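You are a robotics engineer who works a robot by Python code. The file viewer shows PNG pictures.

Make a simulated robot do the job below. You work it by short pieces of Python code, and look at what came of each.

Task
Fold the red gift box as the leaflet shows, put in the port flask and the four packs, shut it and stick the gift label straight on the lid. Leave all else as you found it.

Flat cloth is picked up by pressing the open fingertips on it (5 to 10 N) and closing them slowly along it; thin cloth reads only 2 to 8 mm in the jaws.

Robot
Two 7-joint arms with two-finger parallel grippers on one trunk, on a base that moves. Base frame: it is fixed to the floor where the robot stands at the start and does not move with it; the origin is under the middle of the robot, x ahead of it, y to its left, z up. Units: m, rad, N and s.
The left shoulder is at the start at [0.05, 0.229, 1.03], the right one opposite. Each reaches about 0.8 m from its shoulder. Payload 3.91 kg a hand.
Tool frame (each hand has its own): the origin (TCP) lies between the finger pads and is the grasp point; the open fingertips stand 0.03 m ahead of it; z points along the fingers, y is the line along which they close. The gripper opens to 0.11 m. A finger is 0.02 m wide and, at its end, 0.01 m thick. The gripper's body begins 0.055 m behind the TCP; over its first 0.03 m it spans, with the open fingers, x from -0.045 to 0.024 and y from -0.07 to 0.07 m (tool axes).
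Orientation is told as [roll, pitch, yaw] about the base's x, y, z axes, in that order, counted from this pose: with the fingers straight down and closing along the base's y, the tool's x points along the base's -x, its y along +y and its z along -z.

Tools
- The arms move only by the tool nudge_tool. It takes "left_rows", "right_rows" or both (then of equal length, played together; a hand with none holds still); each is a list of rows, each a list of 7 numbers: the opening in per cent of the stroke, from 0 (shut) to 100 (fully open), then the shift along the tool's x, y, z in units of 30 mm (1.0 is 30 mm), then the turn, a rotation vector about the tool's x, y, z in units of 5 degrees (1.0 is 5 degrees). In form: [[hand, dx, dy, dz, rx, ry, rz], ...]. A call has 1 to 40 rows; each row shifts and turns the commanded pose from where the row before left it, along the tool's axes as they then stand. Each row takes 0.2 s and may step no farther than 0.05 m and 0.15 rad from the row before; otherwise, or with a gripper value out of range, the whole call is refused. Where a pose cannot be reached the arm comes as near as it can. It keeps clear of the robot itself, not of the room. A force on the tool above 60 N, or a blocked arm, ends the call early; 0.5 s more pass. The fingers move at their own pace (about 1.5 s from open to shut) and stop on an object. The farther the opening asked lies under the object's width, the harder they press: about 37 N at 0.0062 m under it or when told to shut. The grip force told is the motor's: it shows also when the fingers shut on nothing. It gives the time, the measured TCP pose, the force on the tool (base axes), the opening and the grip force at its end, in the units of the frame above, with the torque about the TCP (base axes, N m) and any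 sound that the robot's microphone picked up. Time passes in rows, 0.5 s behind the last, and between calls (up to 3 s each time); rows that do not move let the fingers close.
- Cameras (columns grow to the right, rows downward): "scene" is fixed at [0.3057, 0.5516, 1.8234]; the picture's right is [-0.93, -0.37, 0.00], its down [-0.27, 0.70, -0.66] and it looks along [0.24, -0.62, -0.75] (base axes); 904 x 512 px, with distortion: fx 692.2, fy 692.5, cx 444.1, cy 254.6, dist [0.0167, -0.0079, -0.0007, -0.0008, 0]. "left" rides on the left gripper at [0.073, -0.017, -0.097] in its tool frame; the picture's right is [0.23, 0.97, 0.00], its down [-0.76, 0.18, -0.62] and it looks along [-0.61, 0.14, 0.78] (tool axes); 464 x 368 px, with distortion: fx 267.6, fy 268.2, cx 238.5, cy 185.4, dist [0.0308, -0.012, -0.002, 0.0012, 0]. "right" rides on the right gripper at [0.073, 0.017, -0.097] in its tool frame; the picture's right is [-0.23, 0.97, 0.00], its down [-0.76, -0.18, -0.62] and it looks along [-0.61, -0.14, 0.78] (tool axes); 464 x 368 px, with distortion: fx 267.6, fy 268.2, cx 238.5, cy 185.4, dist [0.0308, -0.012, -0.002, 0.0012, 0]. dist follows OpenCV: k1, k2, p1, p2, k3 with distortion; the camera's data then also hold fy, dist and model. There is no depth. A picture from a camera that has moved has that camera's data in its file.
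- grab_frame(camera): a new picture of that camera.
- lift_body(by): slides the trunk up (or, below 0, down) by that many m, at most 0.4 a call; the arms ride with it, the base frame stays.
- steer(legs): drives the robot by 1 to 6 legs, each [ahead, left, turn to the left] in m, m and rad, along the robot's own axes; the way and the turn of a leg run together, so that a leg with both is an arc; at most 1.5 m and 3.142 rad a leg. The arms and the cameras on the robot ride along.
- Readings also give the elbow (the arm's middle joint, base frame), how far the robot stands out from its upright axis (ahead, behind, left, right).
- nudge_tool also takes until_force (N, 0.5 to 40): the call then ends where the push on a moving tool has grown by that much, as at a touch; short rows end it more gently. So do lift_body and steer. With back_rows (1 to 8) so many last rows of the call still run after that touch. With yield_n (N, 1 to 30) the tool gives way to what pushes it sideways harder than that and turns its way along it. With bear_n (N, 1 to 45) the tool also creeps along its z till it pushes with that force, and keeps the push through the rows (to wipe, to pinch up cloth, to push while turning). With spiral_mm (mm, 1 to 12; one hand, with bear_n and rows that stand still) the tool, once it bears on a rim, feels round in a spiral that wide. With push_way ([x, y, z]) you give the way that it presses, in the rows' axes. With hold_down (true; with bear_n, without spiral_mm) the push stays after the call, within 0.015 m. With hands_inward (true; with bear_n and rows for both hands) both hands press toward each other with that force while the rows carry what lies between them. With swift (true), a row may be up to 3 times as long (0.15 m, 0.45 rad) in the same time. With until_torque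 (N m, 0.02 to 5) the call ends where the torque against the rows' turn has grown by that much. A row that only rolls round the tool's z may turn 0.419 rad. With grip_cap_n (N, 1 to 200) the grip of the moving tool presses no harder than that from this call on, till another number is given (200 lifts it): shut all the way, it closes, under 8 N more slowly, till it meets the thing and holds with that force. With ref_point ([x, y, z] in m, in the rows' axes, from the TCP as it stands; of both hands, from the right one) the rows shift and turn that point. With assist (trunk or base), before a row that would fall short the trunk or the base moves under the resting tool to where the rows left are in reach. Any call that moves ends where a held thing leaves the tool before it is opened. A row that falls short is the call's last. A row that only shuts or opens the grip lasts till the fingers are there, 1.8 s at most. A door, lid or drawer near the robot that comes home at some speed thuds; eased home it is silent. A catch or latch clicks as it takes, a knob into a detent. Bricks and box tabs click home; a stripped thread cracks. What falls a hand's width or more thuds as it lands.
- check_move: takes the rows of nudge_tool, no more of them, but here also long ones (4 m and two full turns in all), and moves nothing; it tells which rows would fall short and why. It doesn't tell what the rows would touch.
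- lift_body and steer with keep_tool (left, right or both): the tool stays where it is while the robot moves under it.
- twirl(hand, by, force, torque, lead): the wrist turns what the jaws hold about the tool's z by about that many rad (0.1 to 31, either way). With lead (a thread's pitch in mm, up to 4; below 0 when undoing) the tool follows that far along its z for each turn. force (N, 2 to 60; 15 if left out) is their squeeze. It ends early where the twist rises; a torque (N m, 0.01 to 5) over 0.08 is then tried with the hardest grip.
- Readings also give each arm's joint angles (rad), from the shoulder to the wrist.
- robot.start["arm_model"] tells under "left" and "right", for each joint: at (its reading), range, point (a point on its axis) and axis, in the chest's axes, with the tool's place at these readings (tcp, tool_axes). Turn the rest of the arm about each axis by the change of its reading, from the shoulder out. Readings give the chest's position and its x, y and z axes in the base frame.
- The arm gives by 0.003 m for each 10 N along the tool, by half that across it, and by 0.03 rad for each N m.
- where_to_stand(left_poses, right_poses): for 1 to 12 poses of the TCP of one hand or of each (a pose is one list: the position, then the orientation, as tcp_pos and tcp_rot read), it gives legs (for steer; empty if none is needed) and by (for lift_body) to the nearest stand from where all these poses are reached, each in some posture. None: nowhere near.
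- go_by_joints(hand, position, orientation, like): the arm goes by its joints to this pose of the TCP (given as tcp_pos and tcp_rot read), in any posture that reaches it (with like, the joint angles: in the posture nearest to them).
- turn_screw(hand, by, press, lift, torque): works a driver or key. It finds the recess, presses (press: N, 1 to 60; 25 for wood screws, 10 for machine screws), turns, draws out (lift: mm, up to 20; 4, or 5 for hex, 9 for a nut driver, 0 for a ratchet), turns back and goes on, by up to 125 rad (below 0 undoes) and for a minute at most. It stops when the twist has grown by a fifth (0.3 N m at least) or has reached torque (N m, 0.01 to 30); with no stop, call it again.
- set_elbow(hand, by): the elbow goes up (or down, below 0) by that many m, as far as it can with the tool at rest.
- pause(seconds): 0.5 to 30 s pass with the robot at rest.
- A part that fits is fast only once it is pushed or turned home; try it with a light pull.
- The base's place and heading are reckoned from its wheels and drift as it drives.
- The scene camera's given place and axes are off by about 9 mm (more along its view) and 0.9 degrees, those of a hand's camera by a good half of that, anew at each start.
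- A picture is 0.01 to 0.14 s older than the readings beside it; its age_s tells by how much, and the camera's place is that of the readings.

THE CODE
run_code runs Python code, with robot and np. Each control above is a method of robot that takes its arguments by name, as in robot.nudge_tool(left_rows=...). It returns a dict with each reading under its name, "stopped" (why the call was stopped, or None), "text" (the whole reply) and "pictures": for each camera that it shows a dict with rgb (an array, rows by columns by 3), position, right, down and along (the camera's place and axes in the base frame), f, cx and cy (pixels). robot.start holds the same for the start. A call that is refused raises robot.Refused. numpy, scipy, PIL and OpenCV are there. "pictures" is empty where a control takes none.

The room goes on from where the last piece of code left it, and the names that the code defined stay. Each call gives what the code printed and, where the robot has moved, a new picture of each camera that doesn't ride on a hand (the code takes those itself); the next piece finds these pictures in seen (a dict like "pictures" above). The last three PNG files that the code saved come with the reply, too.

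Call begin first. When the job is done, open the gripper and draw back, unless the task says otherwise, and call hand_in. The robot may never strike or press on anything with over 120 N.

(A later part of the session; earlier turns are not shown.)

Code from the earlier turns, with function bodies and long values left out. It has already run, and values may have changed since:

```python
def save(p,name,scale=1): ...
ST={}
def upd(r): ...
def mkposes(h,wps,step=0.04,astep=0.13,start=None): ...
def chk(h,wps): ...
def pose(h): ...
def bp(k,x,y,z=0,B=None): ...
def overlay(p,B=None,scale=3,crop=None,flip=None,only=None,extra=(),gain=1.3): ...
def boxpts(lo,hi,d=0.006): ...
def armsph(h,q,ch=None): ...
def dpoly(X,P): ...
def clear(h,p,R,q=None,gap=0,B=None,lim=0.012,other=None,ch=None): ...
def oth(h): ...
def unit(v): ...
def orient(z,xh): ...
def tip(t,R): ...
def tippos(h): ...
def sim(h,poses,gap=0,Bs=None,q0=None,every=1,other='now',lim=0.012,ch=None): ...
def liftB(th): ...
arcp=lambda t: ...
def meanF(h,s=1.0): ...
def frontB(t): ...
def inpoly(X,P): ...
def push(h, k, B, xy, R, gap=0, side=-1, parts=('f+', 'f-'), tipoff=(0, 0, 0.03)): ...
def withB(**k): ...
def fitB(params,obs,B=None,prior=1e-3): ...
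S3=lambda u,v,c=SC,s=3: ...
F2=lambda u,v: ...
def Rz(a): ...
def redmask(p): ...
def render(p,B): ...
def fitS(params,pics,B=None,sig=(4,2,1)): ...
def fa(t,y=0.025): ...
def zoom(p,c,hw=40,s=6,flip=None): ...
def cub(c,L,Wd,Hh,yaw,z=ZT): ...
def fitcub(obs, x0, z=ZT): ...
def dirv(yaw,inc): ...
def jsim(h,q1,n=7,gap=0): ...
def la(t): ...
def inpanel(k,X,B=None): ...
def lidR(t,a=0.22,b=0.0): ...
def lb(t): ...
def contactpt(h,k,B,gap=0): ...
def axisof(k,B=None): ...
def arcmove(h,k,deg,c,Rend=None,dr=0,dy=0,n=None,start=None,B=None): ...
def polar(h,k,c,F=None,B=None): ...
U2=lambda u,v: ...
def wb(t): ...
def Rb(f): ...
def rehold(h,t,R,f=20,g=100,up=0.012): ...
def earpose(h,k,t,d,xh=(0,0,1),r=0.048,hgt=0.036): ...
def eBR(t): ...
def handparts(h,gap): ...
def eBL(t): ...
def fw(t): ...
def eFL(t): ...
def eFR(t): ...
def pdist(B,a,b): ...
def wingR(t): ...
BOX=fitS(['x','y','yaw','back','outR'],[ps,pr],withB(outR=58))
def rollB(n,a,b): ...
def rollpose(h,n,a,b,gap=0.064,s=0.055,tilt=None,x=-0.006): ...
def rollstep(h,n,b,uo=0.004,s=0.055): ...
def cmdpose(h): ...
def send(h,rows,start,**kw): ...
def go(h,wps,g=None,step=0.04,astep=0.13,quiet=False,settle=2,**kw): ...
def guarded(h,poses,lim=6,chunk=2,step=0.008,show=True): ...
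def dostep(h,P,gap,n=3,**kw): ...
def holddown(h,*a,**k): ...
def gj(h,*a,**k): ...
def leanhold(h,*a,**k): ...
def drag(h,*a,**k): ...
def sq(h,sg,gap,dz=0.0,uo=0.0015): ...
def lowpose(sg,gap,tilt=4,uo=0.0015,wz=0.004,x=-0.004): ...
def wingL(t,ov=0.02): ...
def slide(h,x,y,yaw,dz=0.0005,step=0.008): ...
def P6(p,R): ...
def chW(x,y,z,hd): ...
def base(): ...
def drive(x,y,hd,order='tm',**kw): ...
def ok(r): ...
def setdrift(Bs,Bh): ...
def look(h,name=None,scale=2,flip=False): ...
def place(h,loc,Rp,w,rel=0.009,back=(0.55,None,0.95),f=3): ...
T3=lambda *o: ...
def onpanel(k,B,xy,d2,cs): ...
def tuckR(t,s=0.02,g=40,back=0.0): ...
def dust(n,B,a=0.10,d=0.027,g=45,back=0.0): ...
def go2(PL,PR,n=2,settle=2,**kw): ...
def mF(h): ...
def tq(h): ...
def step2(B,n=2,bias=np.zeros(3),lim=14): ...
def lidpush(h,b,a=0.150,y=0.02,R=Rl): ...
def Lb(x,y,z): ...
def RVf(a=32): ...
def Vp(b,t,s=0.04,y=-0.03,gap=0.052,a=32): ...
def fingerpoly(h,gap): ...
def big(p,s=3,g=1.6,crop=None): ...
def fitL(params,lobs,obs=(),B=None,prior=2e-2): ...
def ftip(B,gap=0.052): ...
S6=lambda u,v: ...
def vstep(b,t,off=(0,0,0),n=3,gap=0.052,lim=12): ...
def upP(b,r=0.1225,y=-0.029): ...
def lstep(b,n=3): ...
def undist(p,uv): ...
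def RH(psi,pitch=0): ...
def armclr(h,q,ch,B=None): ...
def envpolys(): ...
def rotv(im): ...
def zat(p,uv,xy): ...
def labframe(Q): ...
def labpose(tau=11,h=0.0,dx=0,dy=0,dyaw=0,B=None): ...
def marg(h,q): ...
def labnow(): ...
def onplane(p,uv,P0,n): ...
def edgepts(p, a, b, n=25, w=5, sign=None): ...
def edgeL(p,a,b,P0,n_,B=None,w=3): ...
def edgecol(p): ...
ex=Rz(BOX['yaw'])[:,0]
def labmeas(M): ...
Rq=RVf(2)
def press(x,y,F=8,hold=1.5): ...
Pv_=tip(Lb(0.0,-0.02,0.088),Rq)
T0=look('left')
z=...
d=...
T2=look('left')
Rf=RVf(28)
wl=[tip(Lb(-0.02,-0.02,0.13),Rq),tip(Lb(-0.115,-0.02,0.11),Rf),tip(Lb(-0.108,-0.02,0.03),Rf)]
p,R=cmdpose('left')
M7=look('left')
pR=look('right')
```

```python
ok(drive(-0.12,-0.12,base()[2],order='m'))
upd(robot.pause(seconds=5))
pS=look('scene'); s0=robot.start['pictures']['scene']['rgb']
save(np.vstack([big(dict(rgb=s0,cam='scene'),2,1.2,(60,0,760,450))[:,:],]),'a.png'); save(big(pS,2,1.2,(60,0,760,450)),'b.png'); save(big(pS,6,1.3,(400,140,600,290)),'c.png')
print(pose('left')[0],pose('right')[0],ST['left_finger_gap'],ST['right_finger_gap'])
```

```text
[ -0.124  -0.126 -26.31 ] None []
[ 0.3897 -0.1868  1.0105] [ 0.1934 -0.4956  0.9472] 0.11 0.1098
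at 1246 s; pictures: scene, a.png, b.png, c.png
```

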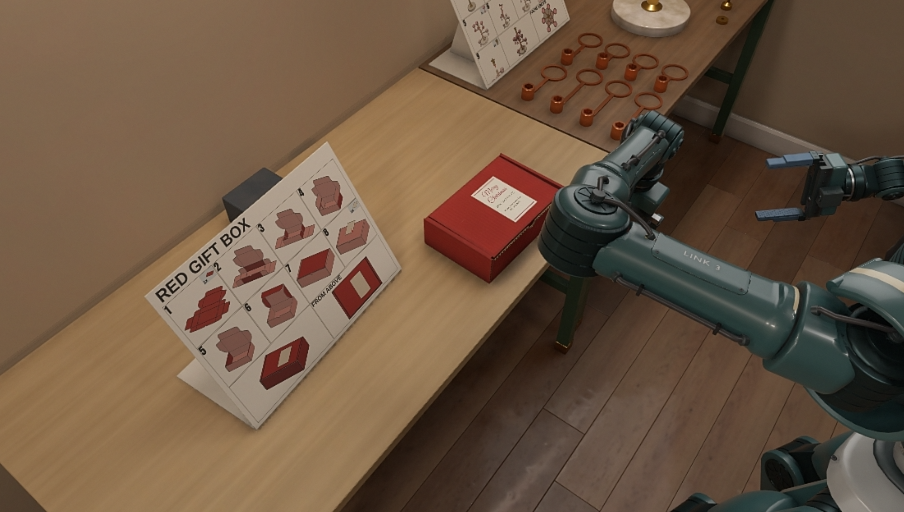

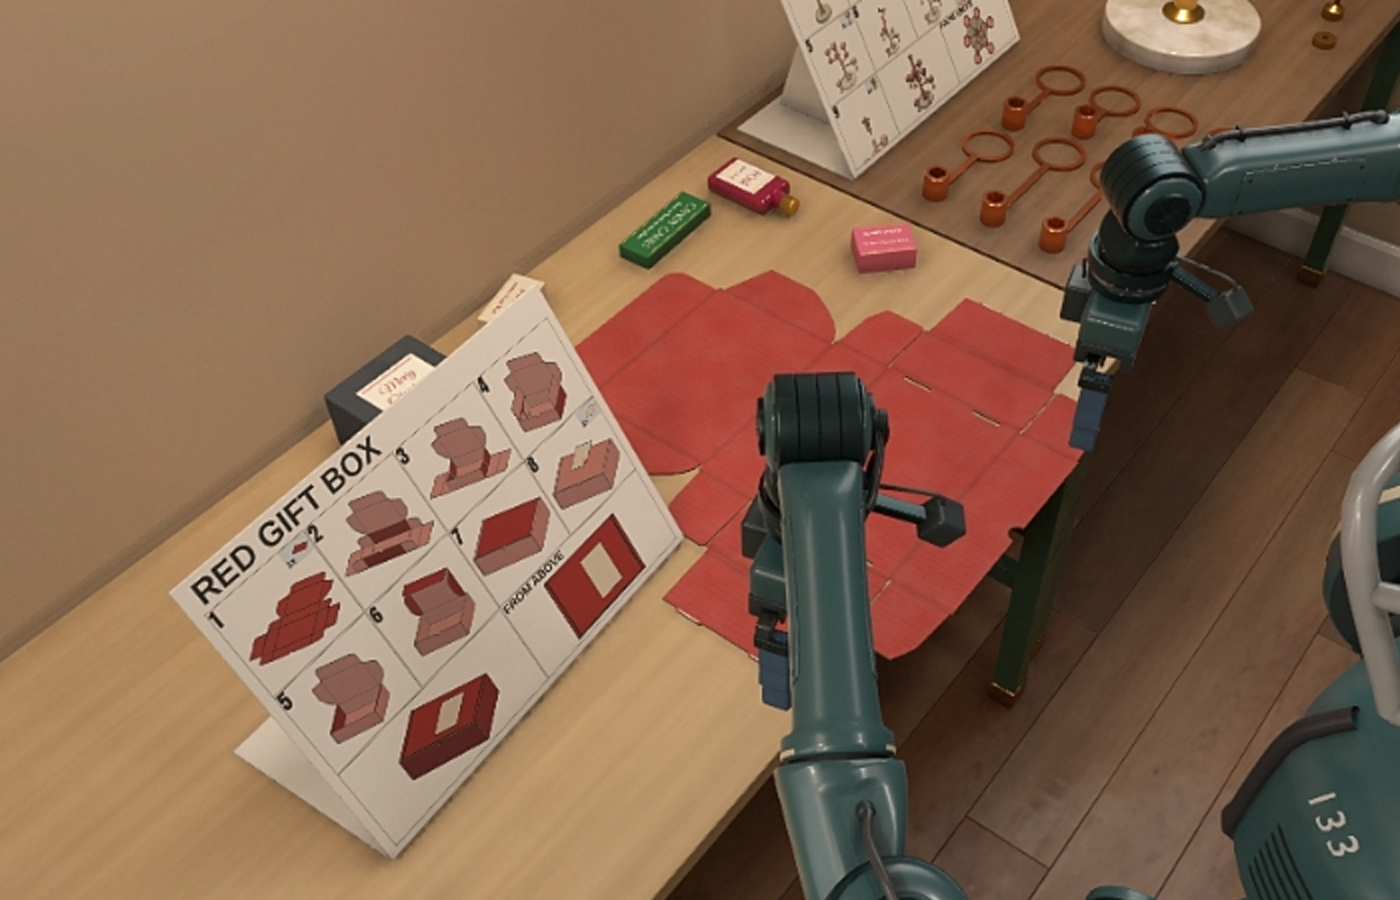

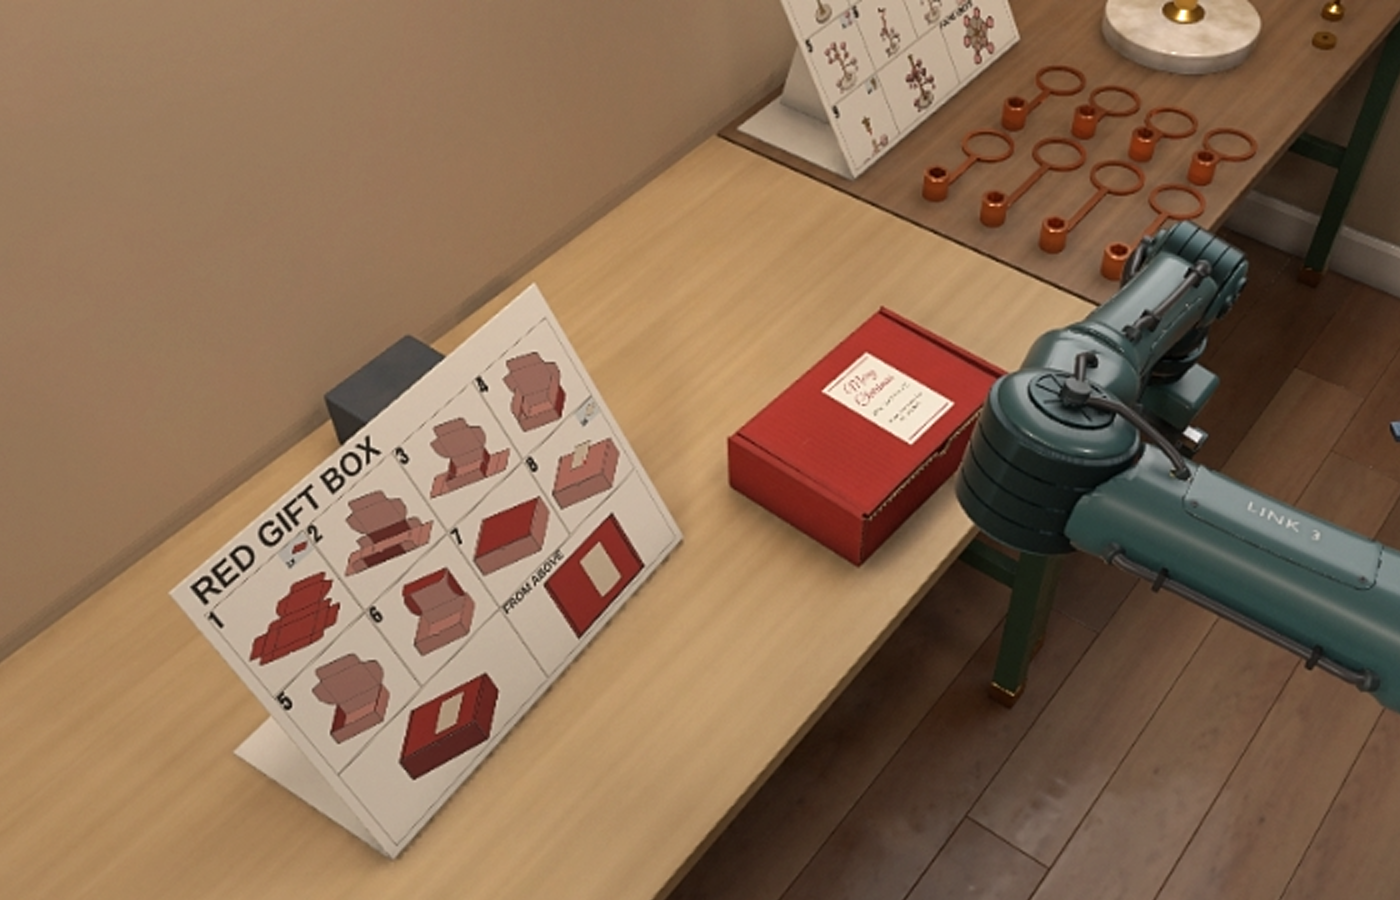

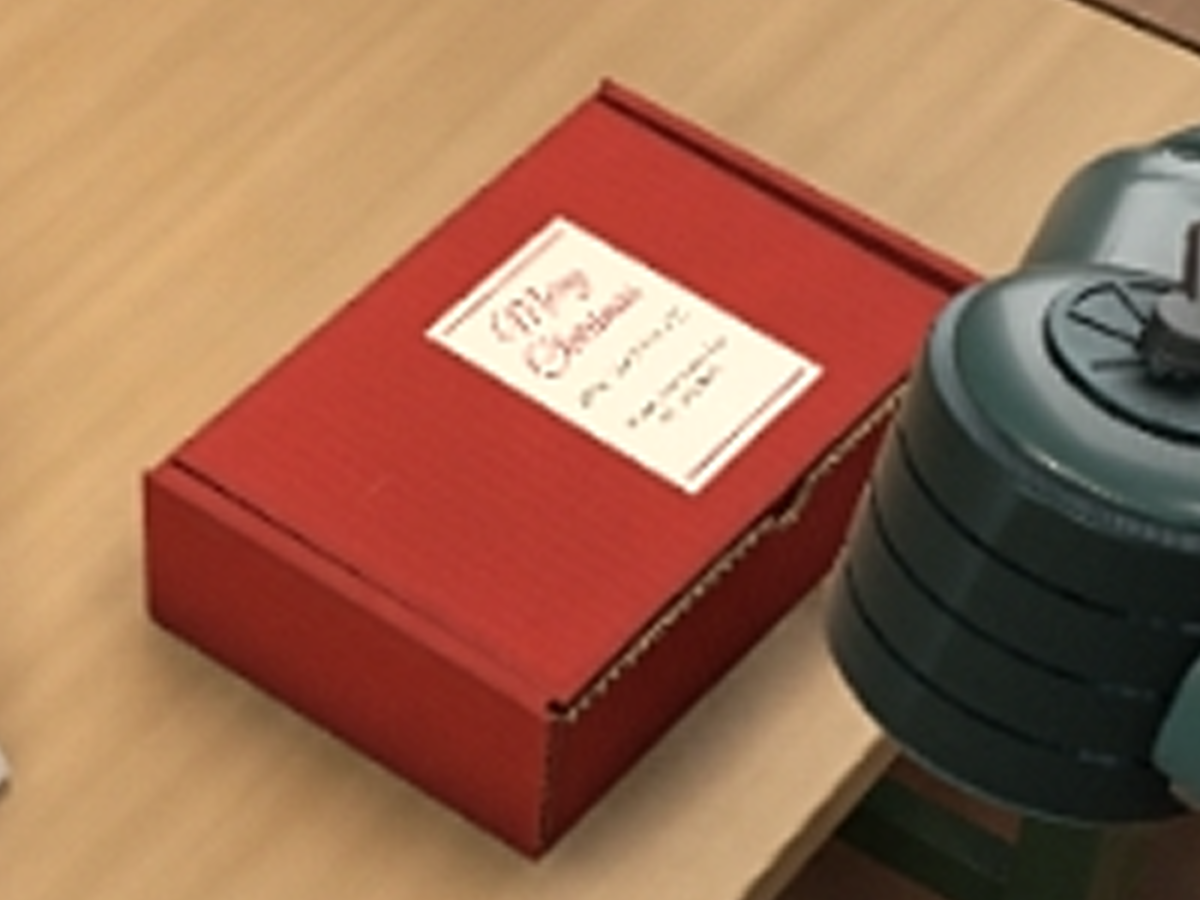

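Request:
hand_in()

```text
Handed in.
```

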